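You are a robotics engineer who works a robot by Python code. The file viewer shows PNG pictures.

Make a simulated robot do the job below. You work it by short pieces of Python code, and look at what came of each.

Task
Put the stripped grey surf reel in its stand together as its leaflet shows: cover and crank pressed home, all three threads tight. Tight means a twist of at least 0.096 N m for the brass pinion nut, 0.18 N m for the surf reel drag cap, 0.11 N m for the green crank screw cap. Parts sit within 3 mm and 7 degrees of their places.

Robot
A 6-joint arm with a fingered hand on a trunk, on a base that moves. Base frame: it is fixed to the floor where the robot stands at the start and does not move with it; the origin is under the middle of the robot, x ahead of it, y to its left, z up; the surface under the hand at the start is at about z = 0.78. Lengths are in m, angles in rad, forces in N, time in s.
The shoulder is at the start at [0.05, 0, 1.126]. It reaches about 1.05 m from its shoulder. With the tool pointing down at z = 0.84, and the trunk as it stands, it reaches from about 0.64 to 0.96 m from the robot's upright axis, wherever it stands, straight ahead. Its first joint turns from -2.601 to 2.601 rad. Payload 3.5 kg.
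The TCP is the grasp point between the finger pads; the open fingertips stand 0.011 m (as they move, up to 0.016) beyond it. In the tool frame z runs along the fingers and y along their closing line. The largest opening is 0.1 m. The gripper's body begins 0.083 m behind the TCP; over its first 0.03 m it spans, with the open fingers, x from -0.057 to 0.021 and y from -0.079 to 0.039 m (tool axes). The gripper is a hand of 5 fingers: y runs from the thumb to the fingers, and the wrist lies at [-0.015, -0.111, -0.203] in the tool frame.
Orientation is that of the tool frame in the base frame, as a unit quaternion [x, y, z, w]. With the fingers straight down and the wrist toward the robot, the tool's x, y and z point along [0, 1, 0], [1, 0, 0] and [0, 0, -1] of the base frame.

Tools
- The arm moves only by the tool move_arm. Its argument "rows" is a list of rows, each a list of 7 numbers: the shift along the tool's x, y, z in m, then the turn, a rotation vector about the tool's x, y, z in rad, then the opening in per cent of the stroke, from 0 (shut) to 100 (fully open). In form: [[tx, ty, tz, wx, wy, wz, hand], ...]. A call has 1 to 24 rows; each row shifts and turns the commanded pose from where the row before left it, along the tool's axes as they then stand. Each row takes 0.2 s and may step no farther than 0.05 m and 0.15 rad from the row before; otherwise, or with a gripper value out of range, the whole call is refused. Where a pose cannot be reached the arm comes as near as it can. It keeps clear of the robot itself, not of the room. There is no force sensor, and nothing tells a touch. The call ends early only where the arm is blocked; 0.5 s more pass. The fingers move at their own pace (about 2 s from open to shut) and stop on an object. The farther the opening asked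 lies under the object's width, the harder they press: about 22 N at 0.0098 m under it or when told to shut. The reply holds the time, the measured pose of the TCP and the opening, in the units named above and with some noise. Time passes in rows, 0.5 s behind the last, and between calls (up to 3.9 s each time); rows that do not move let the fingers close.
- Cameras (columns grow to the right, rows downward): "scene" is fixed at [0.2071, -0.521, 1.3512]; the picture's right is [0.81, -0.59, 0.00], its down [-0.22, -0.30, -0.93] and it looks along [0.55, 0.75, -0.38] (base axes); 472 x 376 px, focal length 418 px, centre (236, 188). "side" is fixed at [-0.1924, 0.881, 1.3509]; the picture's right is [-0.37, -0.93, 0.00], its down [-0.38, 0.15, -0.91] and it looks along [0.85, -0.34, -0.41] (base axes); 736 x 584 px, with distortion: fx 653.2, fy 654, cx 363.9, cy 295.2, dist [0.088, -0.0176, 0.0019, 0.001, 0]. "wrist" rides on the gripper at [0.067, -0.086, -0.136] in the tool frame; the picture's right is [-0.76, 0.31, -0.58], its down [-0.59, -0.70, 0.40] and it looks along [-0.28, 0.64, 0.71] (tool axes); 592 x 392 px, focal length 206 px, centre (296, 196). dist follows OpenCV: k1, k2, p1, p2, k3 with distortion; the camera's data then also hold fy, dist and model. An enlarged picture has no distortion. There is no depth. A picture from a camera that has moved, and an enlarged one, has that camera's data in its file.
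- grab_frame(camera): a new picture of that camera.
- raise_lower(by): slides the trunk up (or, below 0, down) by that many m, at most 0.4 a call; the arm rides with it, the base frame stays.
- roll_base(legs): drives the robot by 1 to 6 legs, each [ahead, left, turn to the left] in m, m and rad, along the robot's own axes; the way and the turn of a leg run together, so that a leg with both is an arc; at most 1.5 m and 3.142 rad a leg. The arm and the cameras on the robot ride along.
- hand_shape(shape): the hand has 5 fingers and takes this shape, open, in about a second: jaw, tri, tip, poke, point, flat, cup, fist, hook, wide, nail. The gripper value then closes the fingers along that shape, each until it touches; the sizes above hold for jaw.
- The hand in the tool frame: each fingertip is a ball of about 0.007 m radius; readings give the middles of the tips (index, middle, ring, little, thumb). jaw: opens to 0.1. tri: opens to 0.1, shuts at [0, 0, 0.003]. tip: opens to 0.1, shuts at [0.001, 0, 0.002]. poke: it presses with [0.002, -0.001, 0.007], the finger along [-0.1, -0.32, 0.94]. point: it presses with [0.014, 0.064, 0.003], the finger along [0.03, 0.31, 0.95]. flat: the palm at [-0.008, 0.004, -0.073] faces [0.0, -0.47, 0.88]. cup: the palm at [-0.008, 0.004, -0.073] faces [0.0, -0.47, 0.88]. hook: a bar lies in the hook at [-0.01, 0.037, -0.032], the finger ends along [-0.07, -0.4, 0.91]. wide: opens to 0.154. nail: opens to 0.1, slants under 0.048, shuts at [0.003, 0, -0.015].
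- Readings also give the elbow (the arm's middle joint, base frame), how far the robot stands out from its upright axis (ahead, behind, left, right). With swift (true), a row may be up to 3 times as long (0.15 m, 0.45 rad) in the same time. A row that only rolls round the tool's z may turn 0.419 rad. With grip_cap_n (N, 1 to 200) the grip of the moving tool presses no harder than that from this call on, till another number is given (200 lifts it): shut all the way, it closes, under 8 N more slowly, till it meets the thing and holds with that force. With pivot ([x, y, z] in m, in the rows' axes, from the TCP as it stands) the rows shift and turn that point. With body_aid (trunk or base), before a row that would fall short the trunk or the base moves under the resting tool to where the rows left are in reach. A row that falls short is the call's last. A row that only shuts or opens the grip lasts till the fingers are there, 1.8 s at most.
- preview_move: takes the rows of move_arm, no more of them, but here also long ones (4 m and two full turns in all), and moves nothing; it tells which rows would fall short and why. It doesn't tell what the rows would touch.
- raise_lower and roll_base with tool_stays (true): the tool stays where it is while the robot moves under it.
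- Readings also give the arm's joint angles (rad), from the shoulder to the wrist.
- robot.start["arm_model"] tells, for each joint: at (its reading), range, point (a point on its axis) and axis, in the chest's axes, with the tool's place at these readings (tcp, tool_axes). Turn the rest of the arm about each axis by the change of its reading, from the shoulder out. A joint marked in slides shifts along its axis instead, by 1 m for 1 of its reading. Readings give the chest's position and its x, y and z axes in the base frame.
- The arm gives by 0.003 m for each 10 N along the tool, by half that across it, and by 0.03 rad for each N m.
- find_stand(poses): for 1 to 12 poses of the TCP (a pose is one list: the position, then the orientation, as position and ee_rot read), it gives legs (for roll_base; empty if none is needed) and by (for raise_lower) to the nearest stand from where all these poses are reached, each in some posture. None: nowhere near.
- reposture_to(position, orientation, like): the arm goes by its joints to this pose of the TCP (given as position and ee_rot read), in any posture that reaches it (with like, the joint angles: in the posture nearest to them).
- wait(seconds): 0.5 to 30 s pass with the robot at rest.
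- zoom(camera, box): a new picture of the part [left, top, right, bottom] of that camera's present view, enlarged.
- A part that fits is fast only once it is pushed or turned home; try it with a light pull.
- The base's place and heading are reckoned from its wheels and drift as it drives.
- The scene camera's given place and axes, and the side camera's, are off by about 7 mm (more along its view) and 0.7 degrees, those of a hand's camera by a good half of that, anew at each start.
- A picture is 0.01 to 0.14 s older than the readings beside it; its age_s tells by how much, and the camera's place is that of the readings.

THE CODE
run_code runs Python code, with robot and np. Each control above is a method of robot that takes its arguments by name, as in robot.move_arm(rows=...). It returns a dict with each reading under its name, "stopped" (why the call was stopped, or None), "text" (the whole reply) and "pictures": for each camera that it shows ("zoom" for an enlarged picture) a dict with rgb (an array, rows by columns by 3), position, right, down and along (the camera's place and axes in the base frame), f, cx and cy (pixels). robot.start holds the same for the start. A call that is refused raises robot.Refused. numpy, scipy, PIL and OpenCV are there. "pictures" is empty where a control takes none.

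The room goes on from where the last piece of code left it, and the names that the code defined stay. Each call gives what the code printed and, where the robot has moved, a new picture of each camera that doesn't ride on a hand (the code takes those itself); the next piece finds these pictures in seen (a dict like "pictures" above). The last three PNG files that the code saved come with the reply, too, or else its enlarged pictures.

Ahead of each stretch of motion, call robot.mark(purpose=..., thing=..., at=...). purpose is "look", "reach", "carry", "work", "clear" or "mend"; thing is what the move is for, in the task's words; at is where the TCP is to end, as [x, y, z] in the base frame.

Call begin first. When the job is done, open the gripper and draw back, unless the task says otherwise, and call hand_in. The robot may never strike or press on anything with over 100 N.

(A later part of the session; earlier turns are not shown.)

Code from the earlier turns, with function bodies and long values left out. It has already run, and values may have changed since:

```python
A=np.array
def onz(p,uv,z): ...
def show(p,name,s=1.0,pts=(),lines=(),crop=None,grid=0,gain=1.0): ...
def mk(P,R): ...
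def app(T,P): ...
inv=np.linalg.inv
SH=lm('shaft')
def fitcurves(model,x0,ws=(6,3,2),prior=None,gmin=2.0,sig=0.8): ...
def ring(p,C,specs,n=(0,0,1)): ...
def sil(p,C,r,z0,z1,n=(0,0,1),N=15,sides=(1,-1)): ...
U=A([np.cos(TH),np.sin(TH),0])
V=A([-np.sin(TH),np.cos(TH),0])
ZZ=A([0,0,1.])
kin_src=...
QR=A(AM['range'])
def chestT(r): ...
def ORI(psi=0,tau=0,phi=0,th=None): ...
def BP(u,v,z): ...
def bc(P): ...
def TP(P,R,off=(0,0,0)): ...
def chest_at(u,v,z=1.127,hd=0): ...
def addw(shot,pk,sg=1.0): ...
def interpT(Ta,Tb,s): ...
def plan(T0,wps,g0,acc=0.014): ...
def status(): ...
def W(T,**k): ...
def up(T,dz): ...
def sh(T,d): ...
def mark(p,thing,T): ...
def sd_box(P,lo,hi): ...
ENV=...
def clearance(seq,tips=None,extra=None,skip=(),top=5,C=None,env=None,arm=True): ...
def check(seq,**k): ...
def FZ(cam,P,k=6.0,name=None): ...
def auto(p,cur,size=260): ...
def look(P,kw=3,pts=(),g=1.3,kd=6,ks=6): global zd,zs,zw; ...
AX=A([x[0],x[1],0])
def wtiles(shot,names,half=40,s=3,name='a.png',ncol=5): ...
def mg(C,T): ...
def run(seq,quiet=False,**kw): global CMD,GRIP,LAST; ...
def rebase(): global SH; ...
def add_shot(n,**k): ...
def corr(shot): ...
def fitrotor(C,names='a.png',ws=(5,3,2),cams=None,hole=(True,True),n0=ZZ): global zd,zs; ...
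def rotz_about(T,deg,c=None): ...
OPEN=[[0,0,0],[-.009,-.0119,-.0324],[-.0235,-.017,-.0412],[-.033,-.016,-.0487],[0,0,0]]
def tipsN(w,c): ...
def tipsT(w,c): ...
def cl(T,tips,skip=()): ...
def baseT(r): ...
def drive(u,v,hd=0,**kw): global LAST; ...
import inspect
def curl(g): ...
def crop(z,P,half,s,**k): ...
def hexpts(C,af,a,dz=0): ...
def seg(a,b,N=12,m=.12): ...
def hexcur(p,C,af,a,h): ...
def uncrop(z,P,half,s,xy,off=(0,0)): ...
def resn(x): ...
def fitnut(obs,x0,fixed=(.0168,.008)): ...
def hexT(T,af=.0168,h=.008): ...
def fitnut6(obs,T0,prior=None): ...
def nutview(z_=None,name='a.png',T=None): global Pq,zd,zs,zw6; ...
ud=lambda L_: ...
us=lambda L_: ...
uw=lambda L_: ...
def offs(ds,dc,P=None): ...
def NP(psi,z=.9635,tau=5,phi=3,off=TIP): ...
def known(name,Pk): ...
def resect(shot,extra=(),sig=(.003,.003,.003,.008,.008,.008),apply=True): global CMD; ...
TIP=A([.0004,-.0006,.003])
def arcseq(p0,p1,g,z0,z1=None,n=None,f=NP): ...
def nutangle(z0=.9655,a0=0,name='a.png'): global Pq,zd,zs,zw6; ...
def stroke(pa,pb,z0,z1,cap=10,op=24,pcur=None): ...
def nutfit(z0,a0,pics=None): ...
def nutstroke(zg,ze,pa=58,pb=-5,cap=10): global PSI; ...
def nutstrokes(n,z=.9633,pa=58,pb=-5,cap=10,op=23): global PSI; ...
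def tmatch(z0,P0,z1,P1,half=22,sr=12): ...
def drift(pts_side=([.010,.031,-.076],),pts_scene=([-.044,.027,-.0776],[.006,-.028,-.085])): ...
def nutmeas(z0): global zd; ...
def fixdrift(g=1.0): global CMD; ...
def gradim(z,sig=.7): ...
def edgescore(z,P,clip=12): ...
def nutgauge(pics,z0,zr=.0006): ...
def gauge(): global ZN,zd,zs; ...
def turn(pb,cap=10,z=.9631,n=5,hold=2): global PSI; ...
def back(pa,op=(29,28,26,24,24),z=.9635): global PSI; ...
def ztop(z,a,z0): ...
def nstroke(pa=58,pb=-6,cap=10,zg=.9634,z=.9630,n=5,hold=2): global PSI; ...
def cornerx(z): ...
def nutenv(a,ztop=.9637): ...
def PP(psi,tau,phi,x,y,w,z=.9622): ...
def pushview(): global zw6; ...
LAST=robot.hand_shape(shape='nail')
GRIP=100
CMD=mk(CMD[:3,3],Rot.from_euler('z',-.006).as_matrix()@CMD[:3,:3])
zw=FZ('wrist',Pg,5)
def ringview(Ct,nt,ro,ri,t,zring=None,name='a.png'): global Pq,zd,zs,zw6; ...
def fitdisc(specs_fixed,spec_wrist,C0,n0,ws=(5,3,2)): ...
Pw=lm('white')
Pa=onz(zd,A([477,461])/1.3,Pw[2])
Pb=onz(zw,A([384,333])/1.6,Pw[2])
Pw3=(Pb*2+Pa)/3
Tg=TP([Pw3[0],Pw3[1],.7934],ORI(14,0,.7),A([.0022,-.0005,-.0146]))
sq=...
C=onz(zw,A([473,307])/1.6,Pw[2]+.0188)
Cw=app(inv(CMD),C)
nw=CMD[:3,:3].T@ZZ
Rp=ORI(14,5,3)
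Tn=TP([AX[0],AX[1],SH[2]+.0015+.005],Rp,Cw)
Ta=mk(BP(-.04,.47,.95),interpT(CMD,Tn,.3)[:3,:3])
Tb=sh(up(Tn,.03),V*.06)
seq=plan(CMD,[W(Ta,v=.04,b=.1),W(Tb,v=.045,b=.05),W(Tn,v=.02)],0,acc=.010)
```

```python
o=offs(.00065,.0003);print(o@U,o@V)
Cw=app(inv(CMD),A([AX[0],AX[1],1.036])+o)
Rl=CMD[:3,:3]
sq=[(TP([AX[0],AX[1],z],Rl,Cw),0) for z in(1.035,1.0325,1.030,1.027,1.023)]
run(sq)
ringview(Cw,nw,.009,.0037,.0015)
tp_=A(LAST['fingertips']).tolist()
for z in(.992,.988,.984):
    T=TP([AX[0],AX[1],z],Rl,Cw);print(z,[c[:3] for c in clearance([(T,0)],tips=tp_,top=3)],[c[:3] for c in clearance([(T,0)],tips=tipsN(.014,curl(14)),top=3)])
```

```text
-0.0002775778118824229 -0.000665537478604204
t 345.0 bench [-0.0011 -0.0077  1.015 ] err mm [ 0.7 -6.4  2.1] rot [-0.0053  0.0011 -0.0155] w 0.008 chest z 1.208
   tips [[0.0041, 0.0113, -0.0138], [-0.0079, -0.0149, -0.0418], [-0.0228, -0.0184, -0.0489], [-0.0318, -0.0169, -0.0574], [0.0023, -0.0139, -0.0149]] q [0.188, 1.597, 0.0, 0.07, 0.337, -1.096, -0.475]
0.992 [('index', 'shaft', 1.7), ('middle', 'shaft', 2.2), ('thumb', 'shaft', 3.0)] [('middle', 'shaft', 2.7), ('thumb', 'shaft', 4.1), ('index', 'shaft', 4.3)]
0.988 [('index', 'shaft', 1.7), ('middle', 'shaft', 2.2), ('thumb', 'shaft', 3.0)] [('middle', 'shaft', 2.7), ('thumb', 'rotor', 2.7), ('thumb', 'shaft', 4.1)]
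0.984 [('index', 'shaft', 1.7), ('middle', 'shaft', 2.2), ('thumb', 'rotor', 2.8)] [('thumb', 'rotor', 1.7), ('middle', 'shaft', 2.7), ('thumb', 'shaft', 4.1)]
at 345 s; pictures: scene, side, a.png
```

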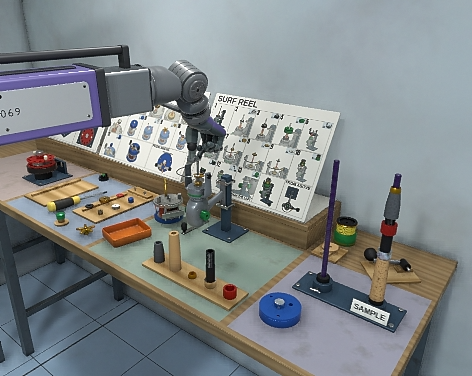

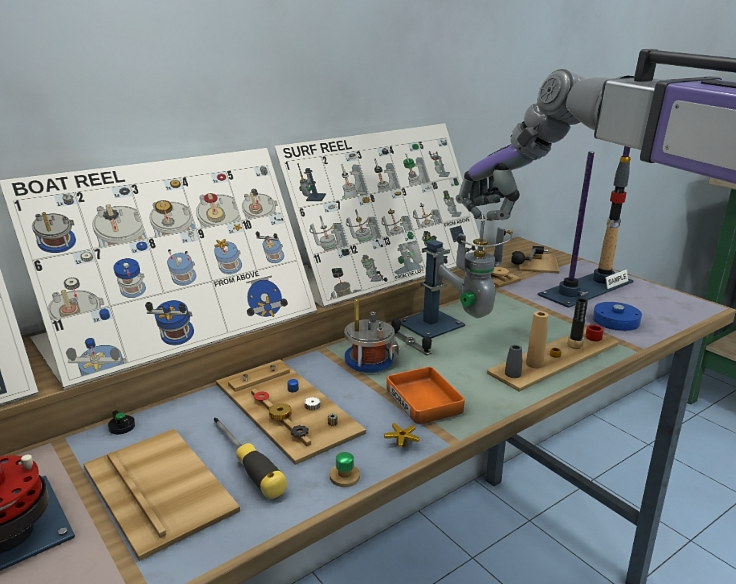

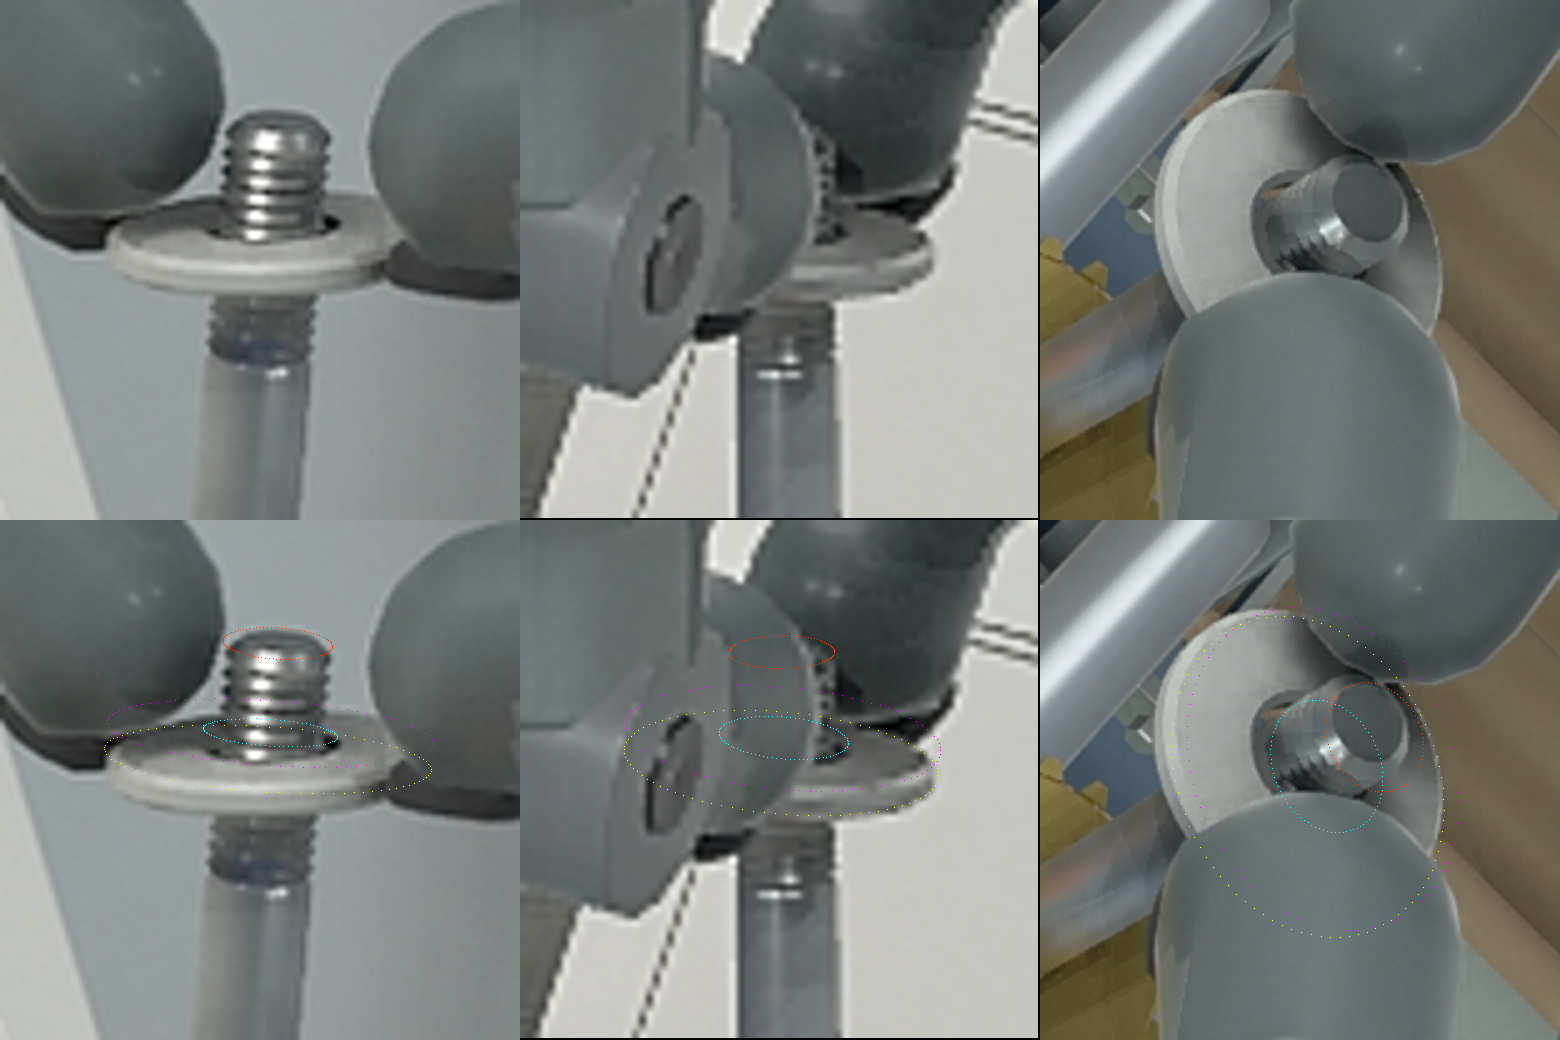

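```python
Tn=TP([AX[0],AX[1],.9865],Rl,Cw)
run(plan(CMD,[W(Tn,v=.010)],0,acc=.006),quiet=True)
mark('clear','white washer',up(Tn,.06))
run([(Tn,15),(Tn,15)])
P=A([AX[0],AX[1],.98]);look(P,kw=5)
```

```text
t 347.8 bench [-0.002  -0.0066  0.9797] err mm [-0.4 -5.6  3.3] rot [-0.0053  0.0011 -0.0155] w 0.0154 chest z 1.208
   tips [[0.0028, 0.0147, -0.0142], [-0.0078, -0.0132, -0.0331], [-0.0244, -0.0173, -0.0413], [-0.0322, -0.016, -0.049], [0.0018, -0.0148, -0.015]] q [0.188, 1.531, 0.0, 0.07, 0.349, -1.033, -0.501]
at 348 s; pictures: scene, side, a.png, b.png, c.png
```

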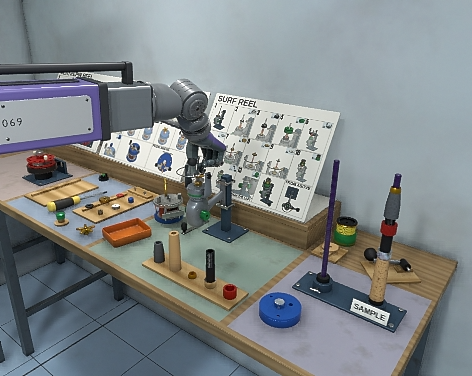

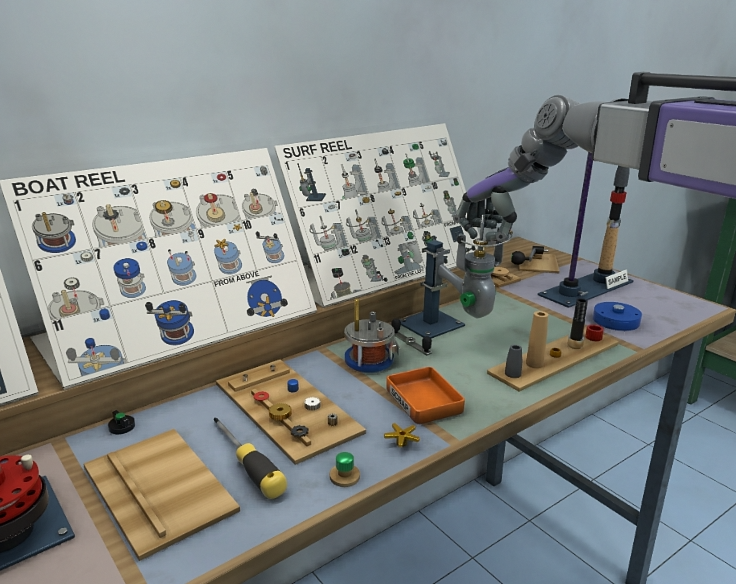

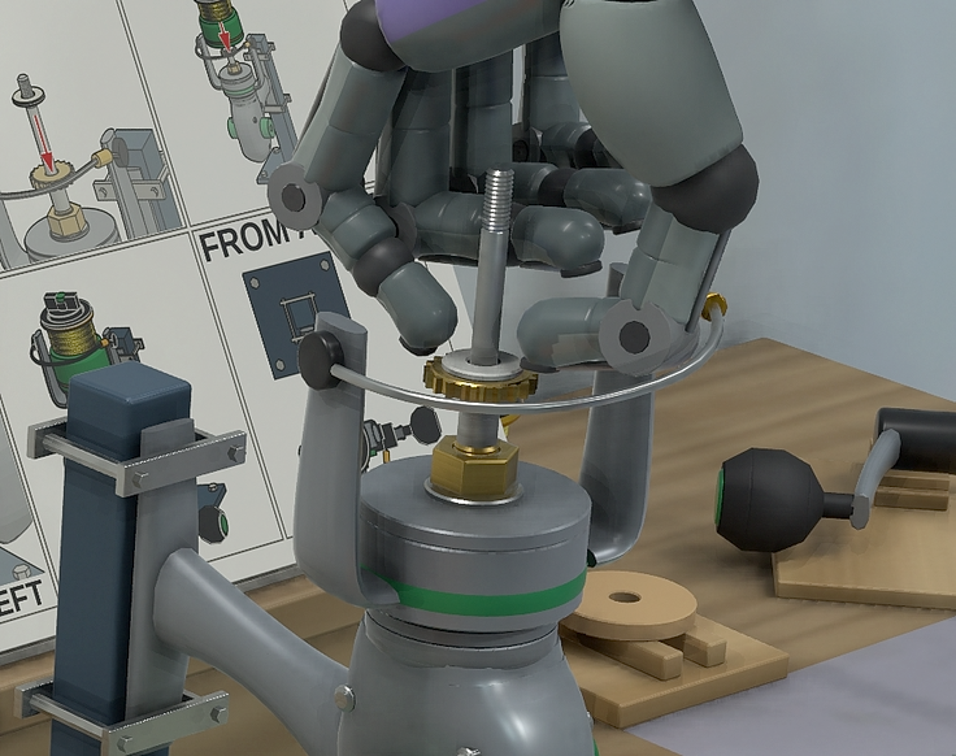

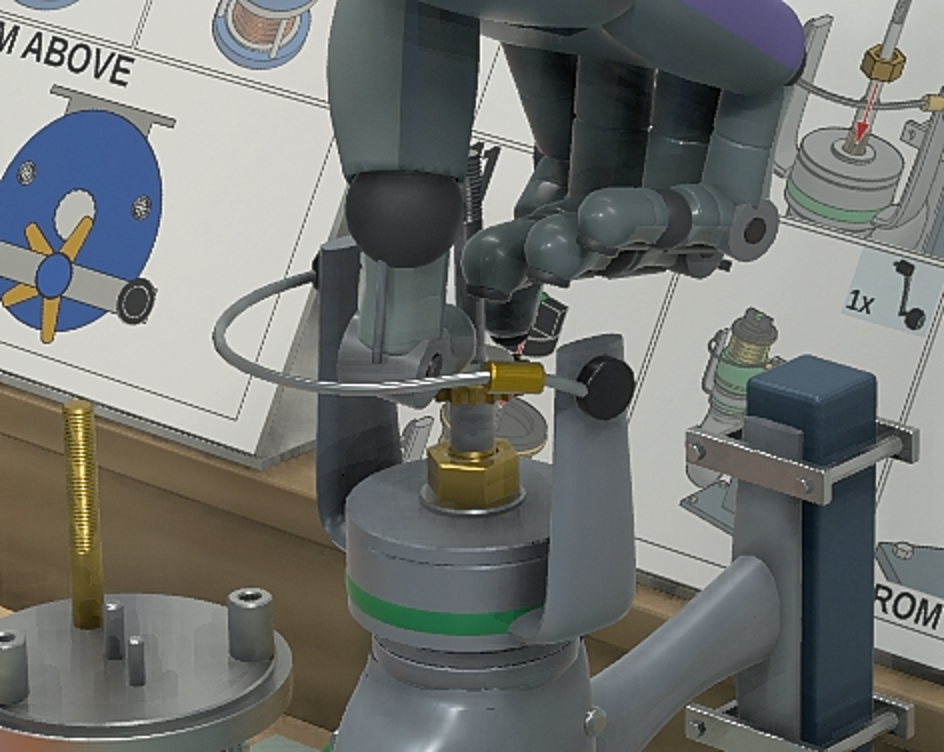

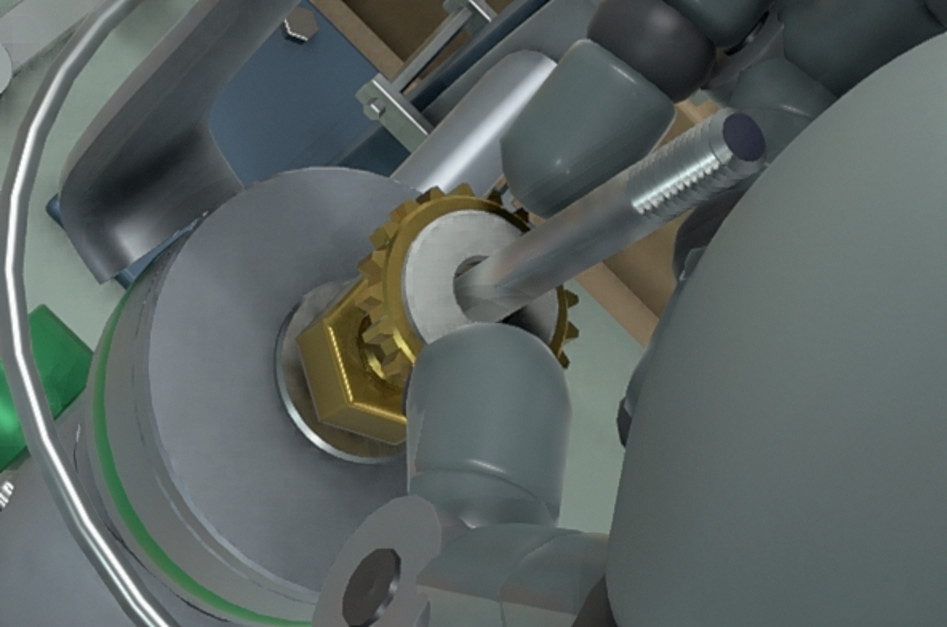

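```python
Ps=BP(.272,-.282,.815)
zs=FZ('scene',Ps,6);zd=FZ('side',Ps,6);show(zs,'a.png',2.2,gain=1.3);show(zd,'b.png',1.3,gain=1.3)
zl=FZ('side',BP(.215,.06,.93),4);show(zl,'c.png',1.6,gain=1.2)
```

```text
at 348 s; pictures: a.png, b.png, c.png
```

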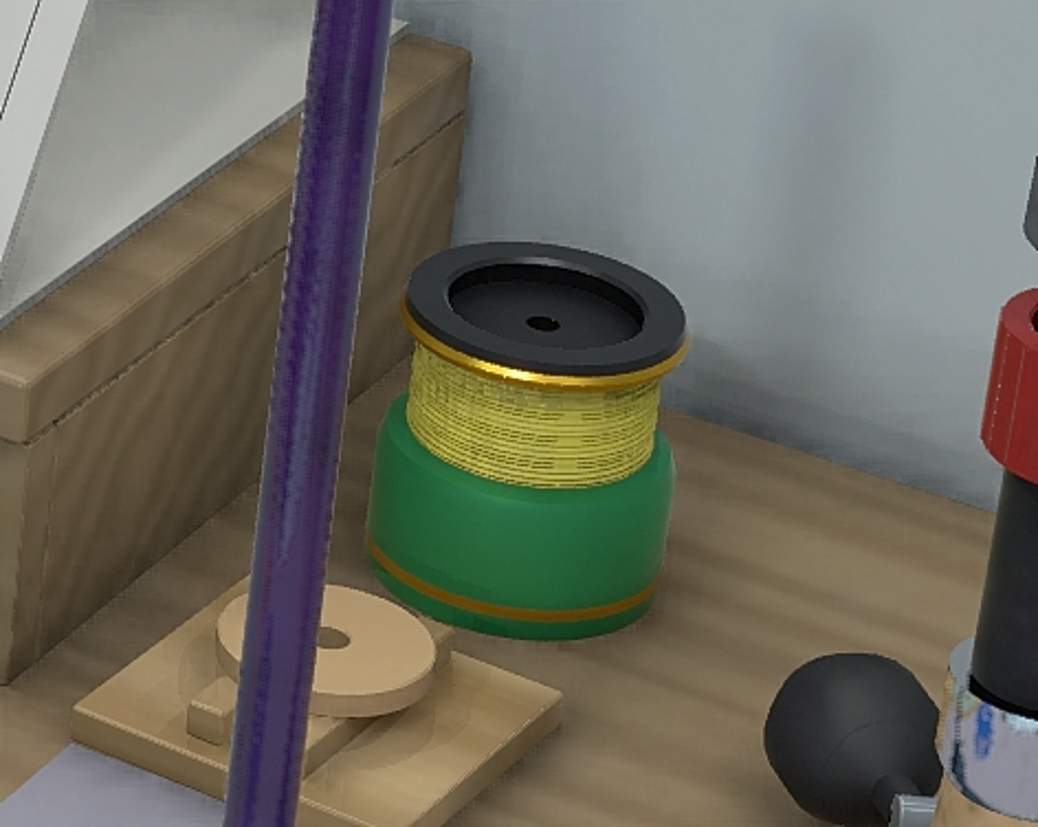

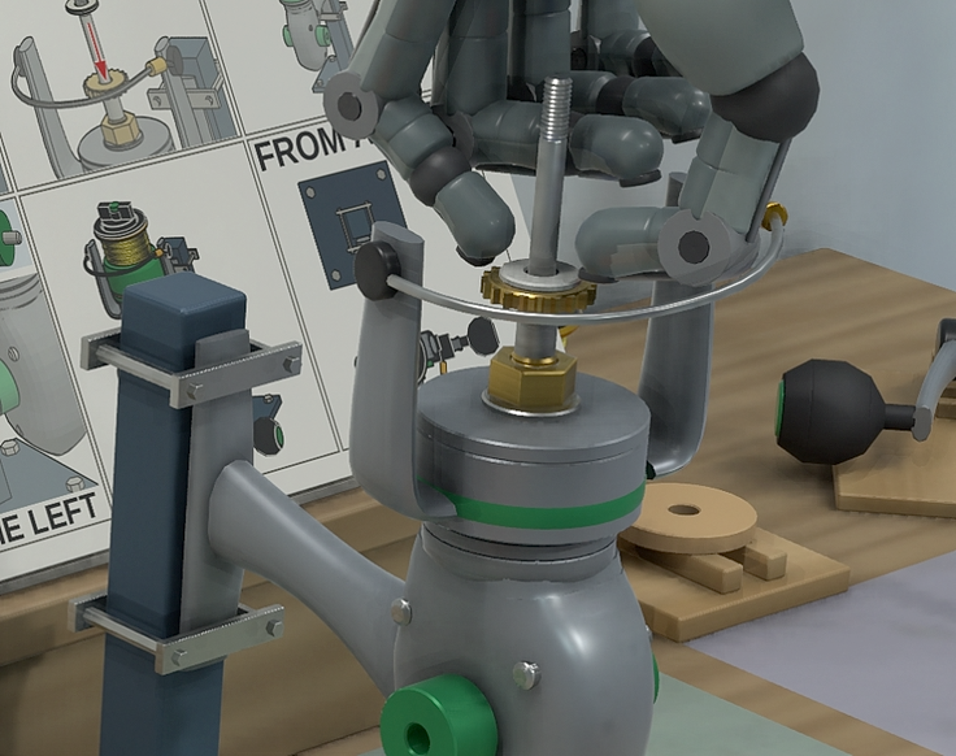

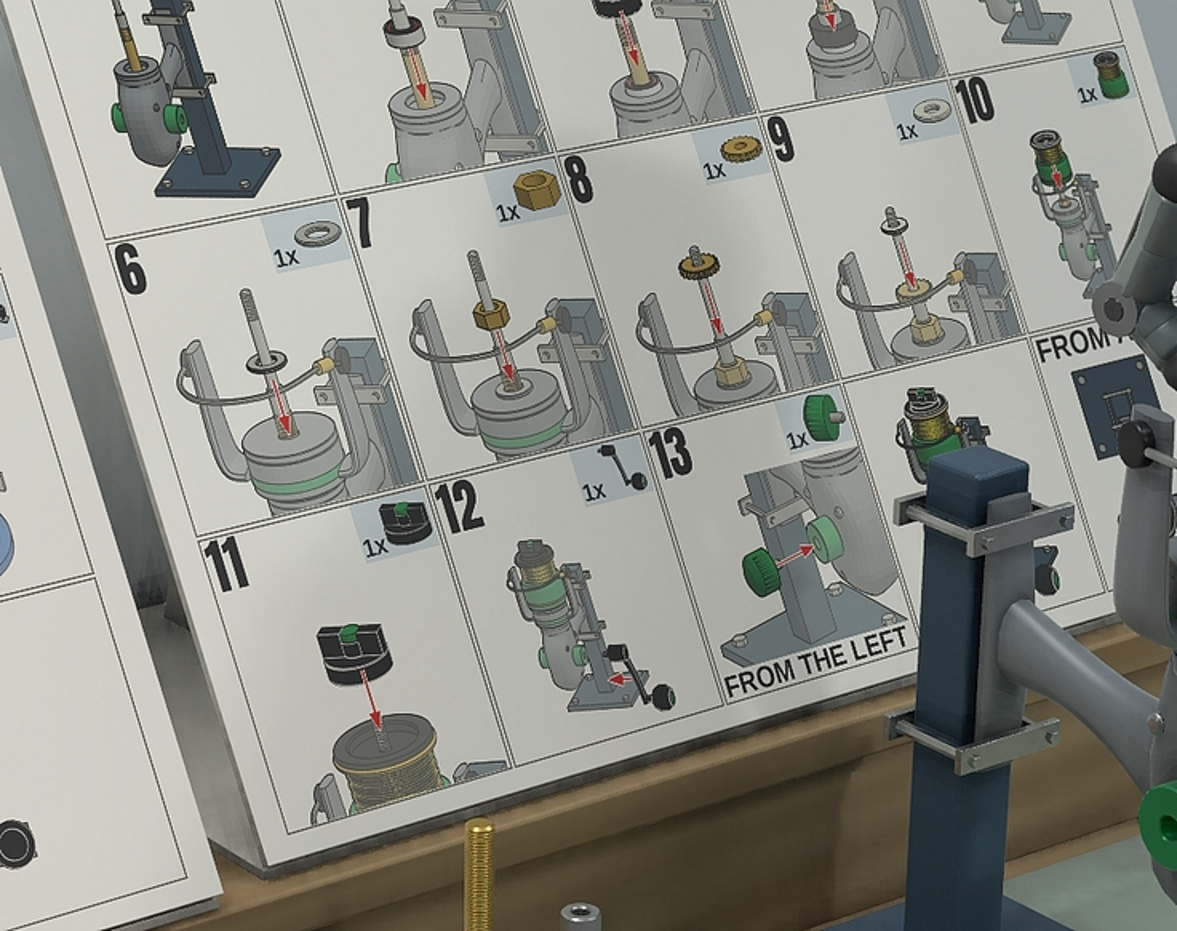

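```python
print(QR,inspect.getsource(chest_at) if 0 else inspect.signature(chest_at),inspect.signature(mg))
print(kin_src[-900:])
def spoolcur(p,C,n=ZZ,lip=.0283,sk=.0295,h=.061):
    return ring(p,C,[(.019,0,'all'),(.0035,-.004,'all')],n)+ring(p,C,[(lip,-.0035,[(60,110),(-110,-60)]),(sk,-h,[(-60,70)])],n)+sil(p,C,sk,-.055,-.036,n)+sil(p,C,.0245,-.024,-.012,n)
def m_(x): return spoolcur(zs,A([x[0],x[1],.7803+x[2]]),h=x[2],sk=x[3])
P0=BP(.272,-.282,0)
x,e=fitcurves(m_,[P0[0],P0[1],.061,.0295],ws=(6,3,2),prior=[.01,.01,.003,.001]);print(bc(A([x[0],x[1],.7803+x[2]])),x[2:],e)
auto(zs,m_(x),700).save('a.png');SP0=A([x[0],x[1],.7803+x[2]])
```

```text
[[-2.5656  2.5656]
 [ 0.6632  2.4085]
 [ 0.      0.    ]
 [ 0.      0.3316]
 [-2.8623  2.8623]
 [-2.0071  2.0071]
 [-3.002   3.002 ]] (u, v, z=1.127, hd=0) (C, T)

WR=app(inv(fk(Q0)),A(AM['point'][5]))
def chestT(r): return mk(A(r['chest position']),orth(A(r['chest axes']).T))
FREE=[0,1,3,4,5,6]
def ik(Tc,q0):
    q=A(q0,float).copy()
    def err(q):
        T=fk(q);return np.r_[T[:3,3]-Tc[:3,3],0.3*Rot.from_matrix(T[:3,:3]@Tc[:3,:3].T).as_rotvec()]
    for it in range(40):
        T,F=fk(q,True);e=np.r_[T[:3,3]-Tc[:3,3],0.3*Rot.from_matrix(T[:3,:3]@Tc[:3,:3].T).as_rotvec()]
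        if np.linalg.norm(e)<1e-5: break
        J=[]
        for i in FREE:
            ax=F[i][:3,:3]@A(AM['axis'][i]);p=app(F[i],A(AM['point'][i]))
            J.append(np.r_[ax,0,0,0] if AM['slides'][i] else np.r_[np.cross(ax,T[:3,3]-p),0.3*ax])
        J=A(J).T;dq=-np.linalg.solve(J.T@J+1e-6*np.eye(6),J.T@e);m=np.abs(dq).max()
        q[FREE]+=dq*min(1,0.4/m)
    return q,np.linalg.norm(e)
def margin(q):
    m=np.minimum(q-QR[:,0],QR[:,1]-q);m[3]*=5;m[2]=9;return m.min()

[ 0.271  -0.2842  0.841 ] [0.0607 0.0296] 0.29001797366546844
at 348 s; pictures: a.png
```

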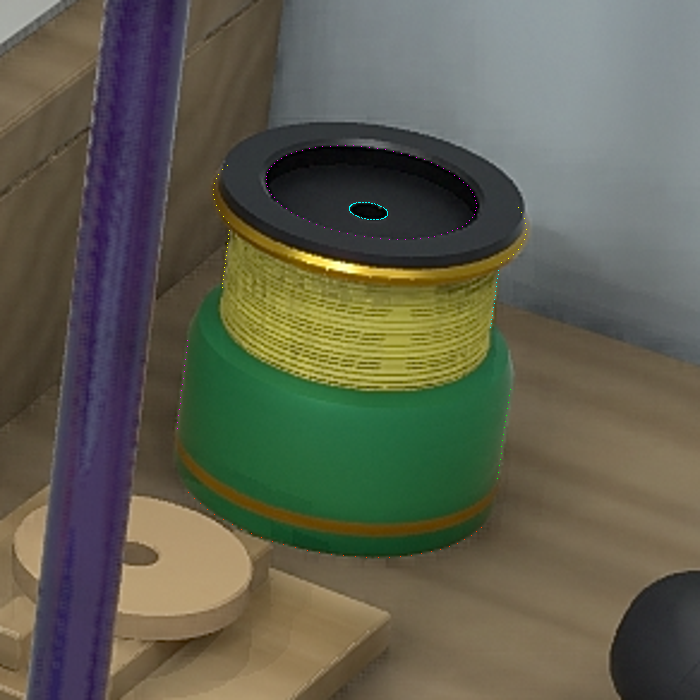

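```python
SPb=bc(SP0)
ENV['cradle']=lambda P:sd_box(P,[.15,-.33,.78],[.24,-.24,.803])
ENV['crank']=lambda P:sd_box(P,[.15,-.5,.78],[.26,-.355,.82])
cur_base=bc(A([*LAST['robot x, y, heading'][:2],0]));print(cur_base,bc(A(LAST['chest position'])))
tips60=tipsT(.064,OPEN)
for bu,bv in((-.68,.05),(-.68,0),(-.66,0),(-.64,0),(-.64,.05),(-.62,0),(-.62,.05),(-.60,.0),(-.64,-.05)):
    C=chest_at(bu,bv,1.208);o=[]
    for psi in(-20,-10,0,10):
        T=TP(BP(SPb[0],SPb[1],.829),ORI(psi,0,0),TIP);m=min(mg(C,T),mg(C,up(T,.1)))
        c=clearance([(T,0),(up(T,.05),0),(up(T,.12),0)],tips=tips60,C=C,top=1)[0];o.append((psi,round(m,2),c[:3]))
    pl=[(psi,round(min(mg(C,TP(BP(0,0,z),ORI(psi,0,0),TIP)) for z in(1.09,1.007)),2)) for psi in(-50,-30,0,30,50)]
    print(bu,bv,o,pl)
```

```text
[-0.68    0.0448  0.    ] [-0.6813  0.0455  1.208 ]
-0.68 0.05 [(-20, np.float64(-0.29), ('cam', 'leaf', 7.2)), (-10, np.float64(-0.31), ('thumb', 'cradle', 18.8)), (0, np.float64(-0.35), ('arm', 'purple', 13.5)), (10, np.float64(-0.41), ('arm', 'purple', 0.5))] [(-50, np.float64(0.34)), (-30, np.float64(0.24)), (0, np.float64(0.22)), (30, np.float64(0.38)), (50, np.float64(0.13))]
-0.68 0 [(-20, np.float64(-0.2), ('cam', 'leaf', 7.2)), (-10, np.float64(-0.22), ('thumb', 'cradle', 18.8)), (0, np.float64(-0.26), ('arm', 'purple', 8.2)), (10, np.float64(-0.31), ('arm', 'purple', -5.6))] [(-50, np.float64(0.37)), (-30, np.float64(0.25)), (0, np.float64(0.2)), (30, np.float64(0.34)), (50, np.float64(0.2))]
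-0.66 0 [(-20, np.float64(-0.11), ('cam', 'leaf', 7.2)), (-10, np.float64(-0.13), ('thumb', 'cradle', 18.8)), (0, np.float64(-0.17), ('arm', 'purple', 9.0)), (10, np.float64(-0.22), ('arm', 'purple', -4.5))] [(-50, np.float64(0.27)), (-30, np.float64(0.15)), (0, np.float64(0.1)), (30, np.float64(0.24)), (50, np.float64(0.2))]
-0.64 0 [(-20, np.float64(-0.02), ('cam', 'leaf', 7.2)), (-10, np.float64(-0.04), ('thumb', 'cradle', 18.8)), (0, np.float64(-0.08), ('arm', 'purple', 9.9)), (10, np.float64(-0.13), ('arm', 'purple', -3.4))] [(-50, np.float64(0.17)), (-30, np.float64(0.05)), (0, np.float64(0.0)), (30, np.float64(0.14)), (50, np.float64(0.19))]
-0.64 0.05 [(-20, np.float64(-0.1), ('cam', 'leaf', 7.2)), (-10, np.float64(-0.13), ('thumb', 'cradle', 18.8)), (0, np.float64(-0.17), ('arm', 'purple', 15.4)), (10, np.float64(-0.23), ('arm', 'purple', 2.4))] [(-50, np.float64(0.14)), (-30, np.float64(0.04)), (0, np.float64(0.02)), (30, np.float64(0.18)), (50, np.float64(0.11))]
-0.62 0 [(-20, np.float64(0.07), ('cam', 'leaf', 7.2)), (-10, np.float64(0.05), ('thumb', 'cradle', 18.8)), (0, np.float64(0.01), ('arm', 'purple', 10.8)), (10, np.float64(-0.04), ('arm', 'purple', -2.4))] [(-50, np.float64(0.07)), (-30, np.float64(-0.05)), (0, np.float64(-0.1)), (30, np.float64(0.04)), (50, np.float64(0.18))]
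-0.62 0.05 [(-20, np.float64(-0.01), ('cam', 'leaf', 7.2)), (-10, np.float64(-0.04), ('thumb', 'cradle', 18.8)), (0, np.float64(-0.09), ('arm', 'purple', 16.4)), (10, np.float64(-0.15), ('arm', 'purple', 3.5))] [(-50, np.float64(0.04)), (-30, np.float64(-0.06)), (0, np.float64(-0.08)), (30, np.float64(0.09)), (50, np.float64(0.09))]
-0.6 0.0 [(-20, np.float64(0.17), ('cam', 'leaf', 7.2)), (-10, np.float64(0.14), ('thumb', 'cradle', 18.8)), (0, np.float64(0.1), ('arm', 'purple', 11.8)), (10, np.float64(0.05), ('arm', 'purple', -1.3))] [(-50, np.float64(-0.03)), (-30, np.float64(-0.15)), (0, np.float64(-0.2)), (30, np.float64(-0.06)), (50, np.float64(0.1))]
-0.64 -0.05 [(-20, np.float64(0.06), ('cam', 'leaf', 7.2)), (-10, np.float64(0.04), ('thumb', 'cradle', 18.8)), (0, np.float64(0.01), ('arm', 'purple', 4.2)), (10, np.float64(-0.04), ('arm', 'purple', -10.3))] [(-50, np.float64(0.22)), (-30, np.float64(0.08)), (0, np.float64(0.01)), (30, np.float64(0.12)), (50, np.float64(0.27))]
at 348 s; pictures: none, as the robot has not moved
```

```python
Tu=up(CMD,.075);Tu2=mk(Tu[:3,3]-V*.03+ZZ*.008,ORI(5,2,1))
seq=plan(CMD,[W(up(CMD,.012),v=.01,b=.004),W(Tu,v=.03,b=.015),W(Tu2,v=.03)],GRIP,acc=.009);check(seq,tips=tipsN(.015,OPEN))
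mark('clear','white washer',Tu2);run(seq,quiet=True)
mark('reach','spool',BP(SPb[0],SPb[1],.832))
LAST=robot.hand_shape(shape='tip');GRIP=100
drive(-.617,-.005)
add_shot('w10a');wtiles('w10a',['boltBL','sbolt','boltFR','bolt1','bolt2','boatpin','cone','cork','shaft','purple','leafTR','blue'],half=70,s=1.7,name='a.png')
```

```text
8 rows; margin 0.3 dq max [0.01 0.05 0.   0.   0.04 0.04 0.05] end q [ 0.19  1.67  0.    0.06  0.22 -1.08 -0.32]
  clear [('middle', 'shaft', 2.7, 1), ('thumb', 'shaft', 4.6, 0), ('thumb', 'rotor', 4.8, 0), ('index', 'shaft', 4.8, 1), ('ring', 'rotor', 17.2, 0)]
leg [ 0.064 -0.049 -0.   ]
reading - guess [ 2.3128 -4.8109 -0.3939]
t 352.8 bench [ 0.06   -0.0851  1.0607] err mm [ 1.1 -5.1  1.3] rot [ 0.0001  0.0065 -0.0085] w 0.1001 chest z 1.2088
   tips [[0.0, 0.0558, -0.0021], [-0.0082, -0.0119, -0.0322], [-0.0244, -0.0173, -0.0413], [-0.0322, -0.016, -0.049], [0.0003, -0.0588, 0.0034]] q [0.204, 1.679, 0.0, 0.058, 0.222, -1.091, -0.318]
Traceback (most recent call last):
  File "code196", line 7, in <module>
    add_shot('w10a');wtiles('w10a',['boltBL','sbolt','boltFR','bolt1','bolt2','boatpin','cone','cork','shaft','purple','leafTR','blue'],half=70,s=1.7,name='a.png')
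                     ~~~~~~^^^^^^^^^^^^^^^^^^^^^^^^^^^^^^^^^^^^^^^^^^^^^^^^^^^^^^^^^^^^^^^^^^^^^^^^^^^^^^^^^^^^^^^^^^^^^^^^^^^^^^^^^^^^^^^^^^^^^^^^^^^^^^^^^^^^^^^^
  File "code51", line 23, in wtiles
    z=FZ('wrist',P,6);c=proj(z,P);I,o=tile(z,c,half,s,k,mark=c);ts.append(I);MO[shot,k]=o;WZ[shot,k]=z
                                      ~~~~^^^^^^^^^^^^^^^^^^^^^
  File "code10", line 13, in tile
    I=Image.fromarray(t).resize((2*half*s,2*half*s),Image.BICUBIC); d=ImageDraw.Draw(I)
TypeError: 'float' object cannot be interpreted as an integer
at 353 s; pictures: scene, side, 904_zoom.png
```

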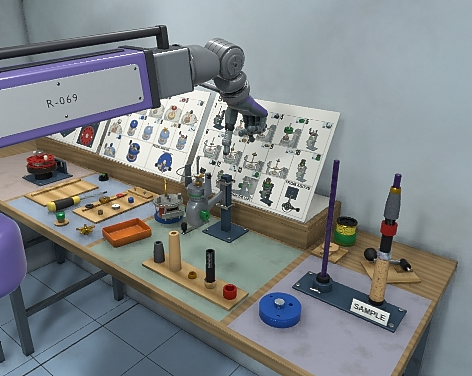

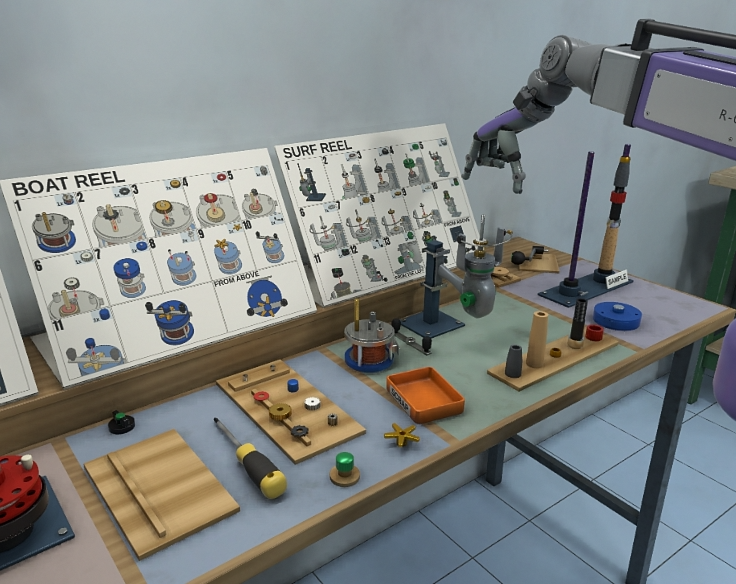

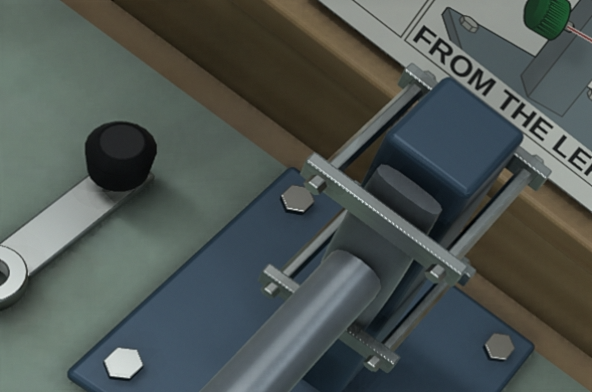

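```python
import inspect
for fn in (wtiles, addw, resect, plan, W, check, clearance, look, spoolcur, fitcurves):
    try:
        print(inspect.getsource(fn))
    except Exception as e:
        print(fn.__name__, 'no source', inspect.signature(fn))
wtiles('w10a',['boltBL','sbolt','boltFR','bolt1','bolt2','boatpin','cone','cork','shaft','purple','leafTR','blue'],half=60,s=2)
```

```text
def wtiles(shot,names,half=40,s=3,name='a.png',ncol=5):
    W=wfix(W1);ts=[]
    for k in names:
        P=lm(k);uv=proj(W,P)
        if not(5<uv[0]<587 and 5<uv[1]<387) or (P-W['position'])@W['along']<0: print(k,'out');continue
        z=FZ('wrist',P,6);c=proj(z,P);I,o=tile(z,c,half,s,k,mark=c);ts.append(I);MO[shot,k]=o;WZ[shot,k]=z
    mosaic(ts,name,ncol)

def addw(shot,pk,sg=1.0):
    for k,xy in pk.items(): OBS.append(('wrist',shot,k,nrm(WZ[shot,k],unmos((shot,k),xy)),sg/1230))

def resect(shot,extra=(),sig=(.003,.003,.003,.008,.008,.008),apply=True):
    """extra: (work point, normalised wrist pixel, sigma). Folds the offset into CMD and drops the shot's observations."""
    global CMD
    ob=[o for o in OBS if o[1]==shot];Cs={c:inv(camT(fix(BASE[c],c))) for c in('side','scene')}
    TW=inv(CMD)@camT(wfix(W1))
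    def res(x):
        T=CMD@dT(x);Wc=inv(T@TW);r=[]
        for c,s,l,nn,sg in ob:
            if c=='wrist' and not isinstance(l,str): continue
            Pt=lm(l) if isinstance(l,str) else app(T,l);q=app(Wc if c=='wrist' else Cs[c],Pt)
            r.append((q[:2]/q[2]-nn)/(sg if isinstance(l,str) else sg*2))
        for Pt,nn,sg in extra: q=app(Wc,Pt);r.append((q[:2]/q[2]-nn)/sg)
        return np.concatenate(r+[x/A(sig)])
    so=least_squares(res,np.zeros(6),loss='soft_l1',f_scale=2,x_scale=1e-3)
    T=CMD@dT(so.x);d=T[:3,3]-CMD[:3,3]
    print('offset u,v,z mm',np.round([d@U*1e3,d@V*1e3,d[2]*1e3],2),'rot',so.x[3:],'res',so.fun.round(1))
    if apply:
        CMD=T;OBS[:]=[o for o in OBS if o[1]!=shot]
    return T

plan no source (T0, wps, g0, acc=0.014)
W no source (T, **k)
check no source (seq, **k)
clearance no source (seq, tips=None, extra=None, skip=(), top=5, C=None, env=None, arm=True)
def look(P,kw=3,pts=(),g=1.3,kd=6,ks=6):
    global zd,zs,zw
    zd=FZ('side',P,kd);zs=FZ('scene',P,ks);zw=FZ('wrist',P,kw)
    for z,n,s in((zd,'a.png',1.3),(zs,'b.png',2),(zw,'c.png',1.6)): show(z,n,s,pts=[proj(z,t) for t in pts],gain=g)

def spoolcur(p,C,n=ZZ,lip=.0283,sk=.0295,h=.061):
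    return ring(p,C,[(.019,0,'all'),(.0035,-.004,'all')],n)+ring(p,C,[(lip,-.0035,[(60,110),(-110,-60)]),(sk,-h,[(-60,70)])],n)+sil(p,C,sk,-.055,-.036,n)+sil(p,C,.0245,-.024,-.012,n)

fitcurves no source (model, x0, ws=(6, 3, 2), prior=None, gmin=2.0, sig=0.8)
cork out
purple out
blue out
at 353 s; pictures: a.png
```

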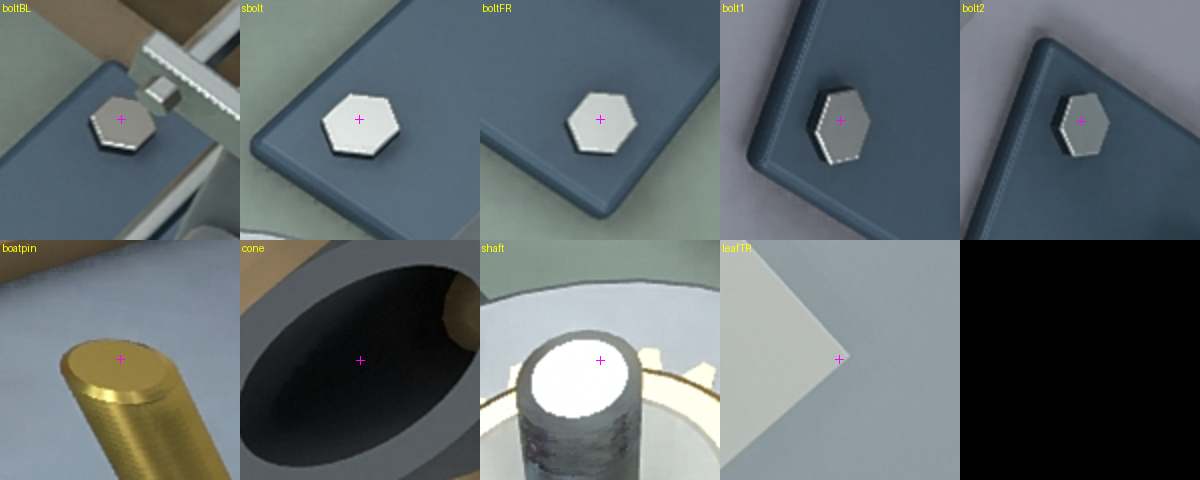

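```python
addw('w10a',{'boltBL':(122.5,122),'sbolt':(360.5,124.5),'boltFR':(601.5,122.5),'bolt1':(842,125),'bolt2':(1084,124.5),'boatpin':(117,365),'shaft':(579,378),'leafTR':(850,356)})
T=resect('w10a',sig=(.006,.006,.002,.005,.005,.01))
print(bc(CMD[:3,3]),GRIP)
status()
print(SP0,bc(SP0))
print(list(ENV.keys()))
```

```text
offset u,v,z mm [ 1.37 -0.23 -0.13] rot [ 0.0038  0.0026 -0.0001] res [ 0.  -0.1  0.  -0.8  0.2 -0.   0.4 -0.   0.2  0.1 -0.6  0.7  0.  -0.4  0.1  1.  -0.1  0.2  0.   0.8  0.5 -0. ]
[ 0.0617 -0.0802  1.0593] 100
t 352.8 bench [ 0.06   -0.0851  1.0607] err mm [-0.3 -5.3  1.4] rot [-0.001   0.002  -0.0086] w 0.1001 chest z 1.2088
   tips [[0.0, 0.0558, -0.0021], [-0.0082, -0.0119, -0.0322], [-0.0244, -0.0173, -0.0413], [-0.0322, -0.016, -0.049], [0.0003, -0.0588, 0.0034]] q [0.204, 1.679, 0.0, 0.058, 0.222, -1.091, -0.318]
[1.0463 0.1062 0.841 ] [ 0.271  -0.2842  0.841 ]
['table', 'wall', 'shelf', 'leaf', 'purple', 'sample', 'shaft', 'body', 'hubs', 'post', 'cork', 'cone', 'seat', 'boat', 'boatcrank', 'scrap', 'driver', 'pinreel', 'tray', 'blue', 'dragcap', 'rotor', 'rail', 'tray2', 'nutS', 'cradle', 'crank']
at 353 s; pictures: none, as the robot has not moved
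```

```python
look(SP0-A([0,0,.03]),kw=6,pts=[SP0])
w=FZ('wrist',SP0,1) if False else None
```

```text
at 353 s; pictures: a.png, b.png, c.png
```

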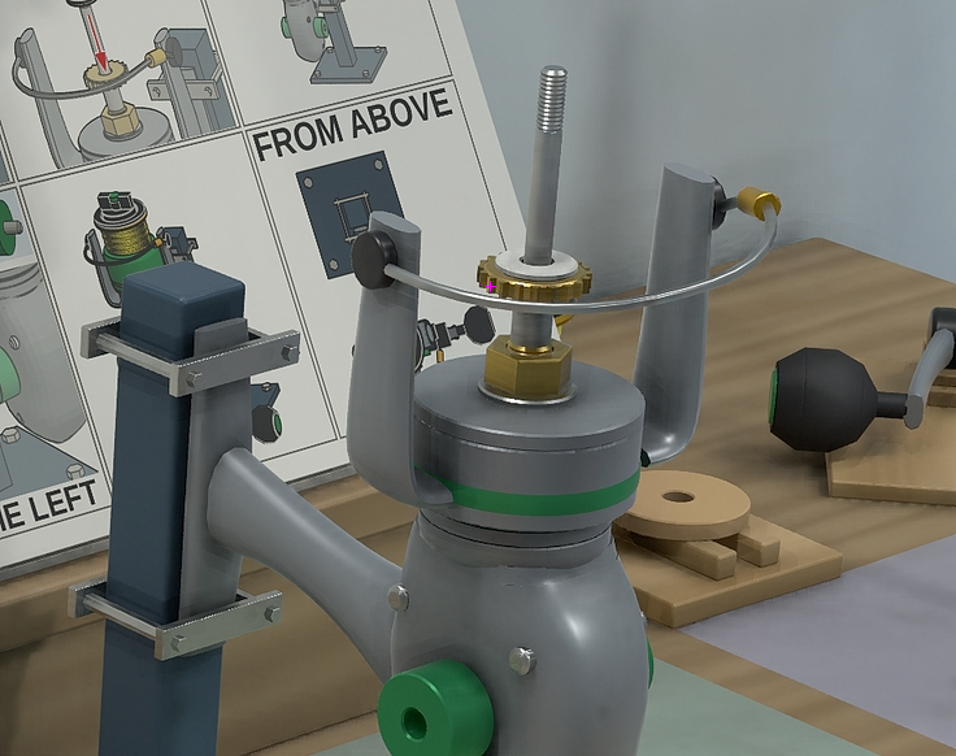

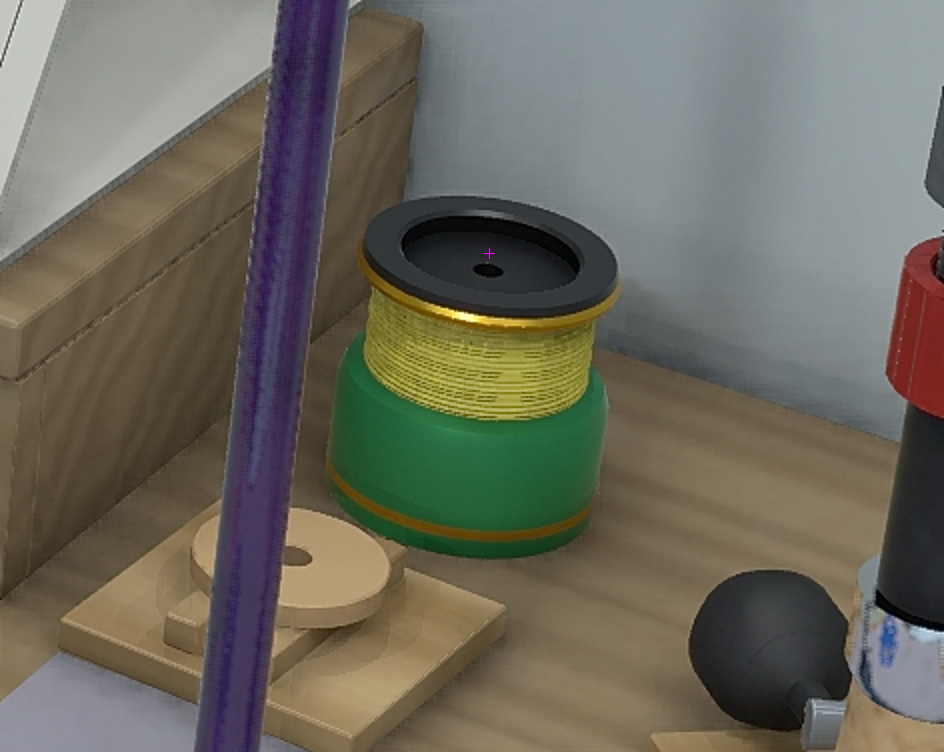

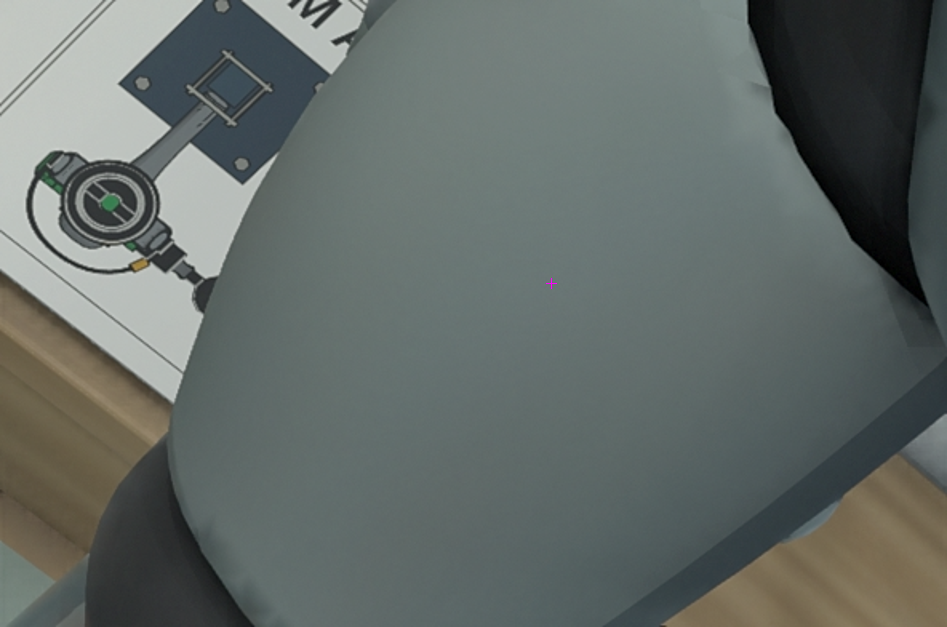

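```python
Rg=ORI(-10,0,0)
Pg=BP(0.271,-0.2842,0.829)
Tg=TP(Pg,Rg,TIP)
Th=up(Tg,0.075)
wps=[W(TP(BP(0.11,-0.19,1.045),ORI(-2,1,0),TIP),g=90),W(TP(BP(0.225,-0.28,0.975),ORI(-10,0,0),TIP),g=80),W(Th,g=74)]
seq=plan(CMD,wps,GRIP)
print(len(seq))
for T,g in seq: print(bc(T[:3,3]).round(3),round(g), mg(chestT(LAST),T))
print(check(seq))
print(check([(Tg,70)]))
print(mg(chestT(LAST),Tg))
print(ENV['leaf'] if not callable(ENV['leaf']) else 'fn')
```

```text
11
[ 0.067 -0.091  1.058] 98 0.3182250770619194
[ 0.077 -0.114  1.056] 95 0.38035401031752336
[ 0.092 -0.149  1.052] 90 0.4804704030675183
[ 0.113 -0.186  1.045] 90 0.6148571602054257
[ 0.142 -0.215  1.029] 90 0.7800468972489417
[ 0.172 -0.239  1.01 ] 84 0.7024641888505228
[ 0.203 -0.263  0.991] 80 0.5232407851364285
[ 0.233 -0.279  0.964] 80 0.3566297089425749
[ 0.254 -0.283  0.935] 78 0.2430106980656785
[ 0.266 -0.284  0.915] 75 0.17260067005155505
[ 0.272 -0.285  0.907] 74 0.1415381415551739
11 rows; margin 0.14 dq max [0.04 0.04 0.   0.04 0.02 0.04 0.03] end q [ 0.35  1.44  0.    0.3   0.16 -0.81 -0.26]
  clear [('arm', 'purple', 32.9, 10), ('index', 'leaf', 35.2, 5), ('thumb', 'leaf', 44.2, 10), ('palm', 'leaf', 45.2, 10), ('index', 'wall', 51.5, 10)]
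None
1 rows; margin 0.08 dq max  end q [ 0.35  1.35  0.    0.32  0.17 -0.72 -0.28]
  clear [('thumb', 'cradle', 18.1, 0), ('cam', 'leaf', 21.7, 0), ('arm', 'purple', 26.1, 0), ('thumb', 'shelf', 35.4, 0), ('wrist', 'leaf', 37.9, 0)]
None
0.07667103997264973
fn
at 353 s; pictures: none, as the robot has not moved
```

```python
mark('reach','spool',Tg)
run(seq,grip_cap_n=10)
status()
look(SP0-A([0,0,.01]),kw=3,pts=[SP0])
```

```text
t 355.5 bench [ 0.2679 -0.2923  0.9086] err mm [-1.4 -8.3  1.6] rot [ 0.001   0.0071 -0.008 ] w 0.0732 chest z 1.2088
   tips [[-0.0001, 0.0436, 0.0034], [-0.0087, -0.0111, -0.0316], [-0.0244, -0.0173, -0.0413], [-0.034, -0.0162, -0.0493], [0.0009, -0.0442, 0.0032]] q [0.367, 1.449, 0.0, 0.302, 0.157, -0.822, -0.26]
t 355.5 bench [ 0.2679 -0.2923  0.9086] err mm [-1.4 -8.3  1.6] rot [ 0.001   0.0071 -0.008 ] w 0.0732 chest z 1.2088
   tips [[-0.0001, 0.0436, 0.0034], [-0.0087, -0.0111, -0.0316], [-0.0244, -0.0173, -0.0413], [-0.034, -0.0162, -0.0493], [0.0009, -0.0442, 0.0032]] q [0.367, 1.449, 0.0, 0.302, 0.157, -0.822, -0.26]
at 356 s; pictures: scene, side, a.png, b.png, c.png
```

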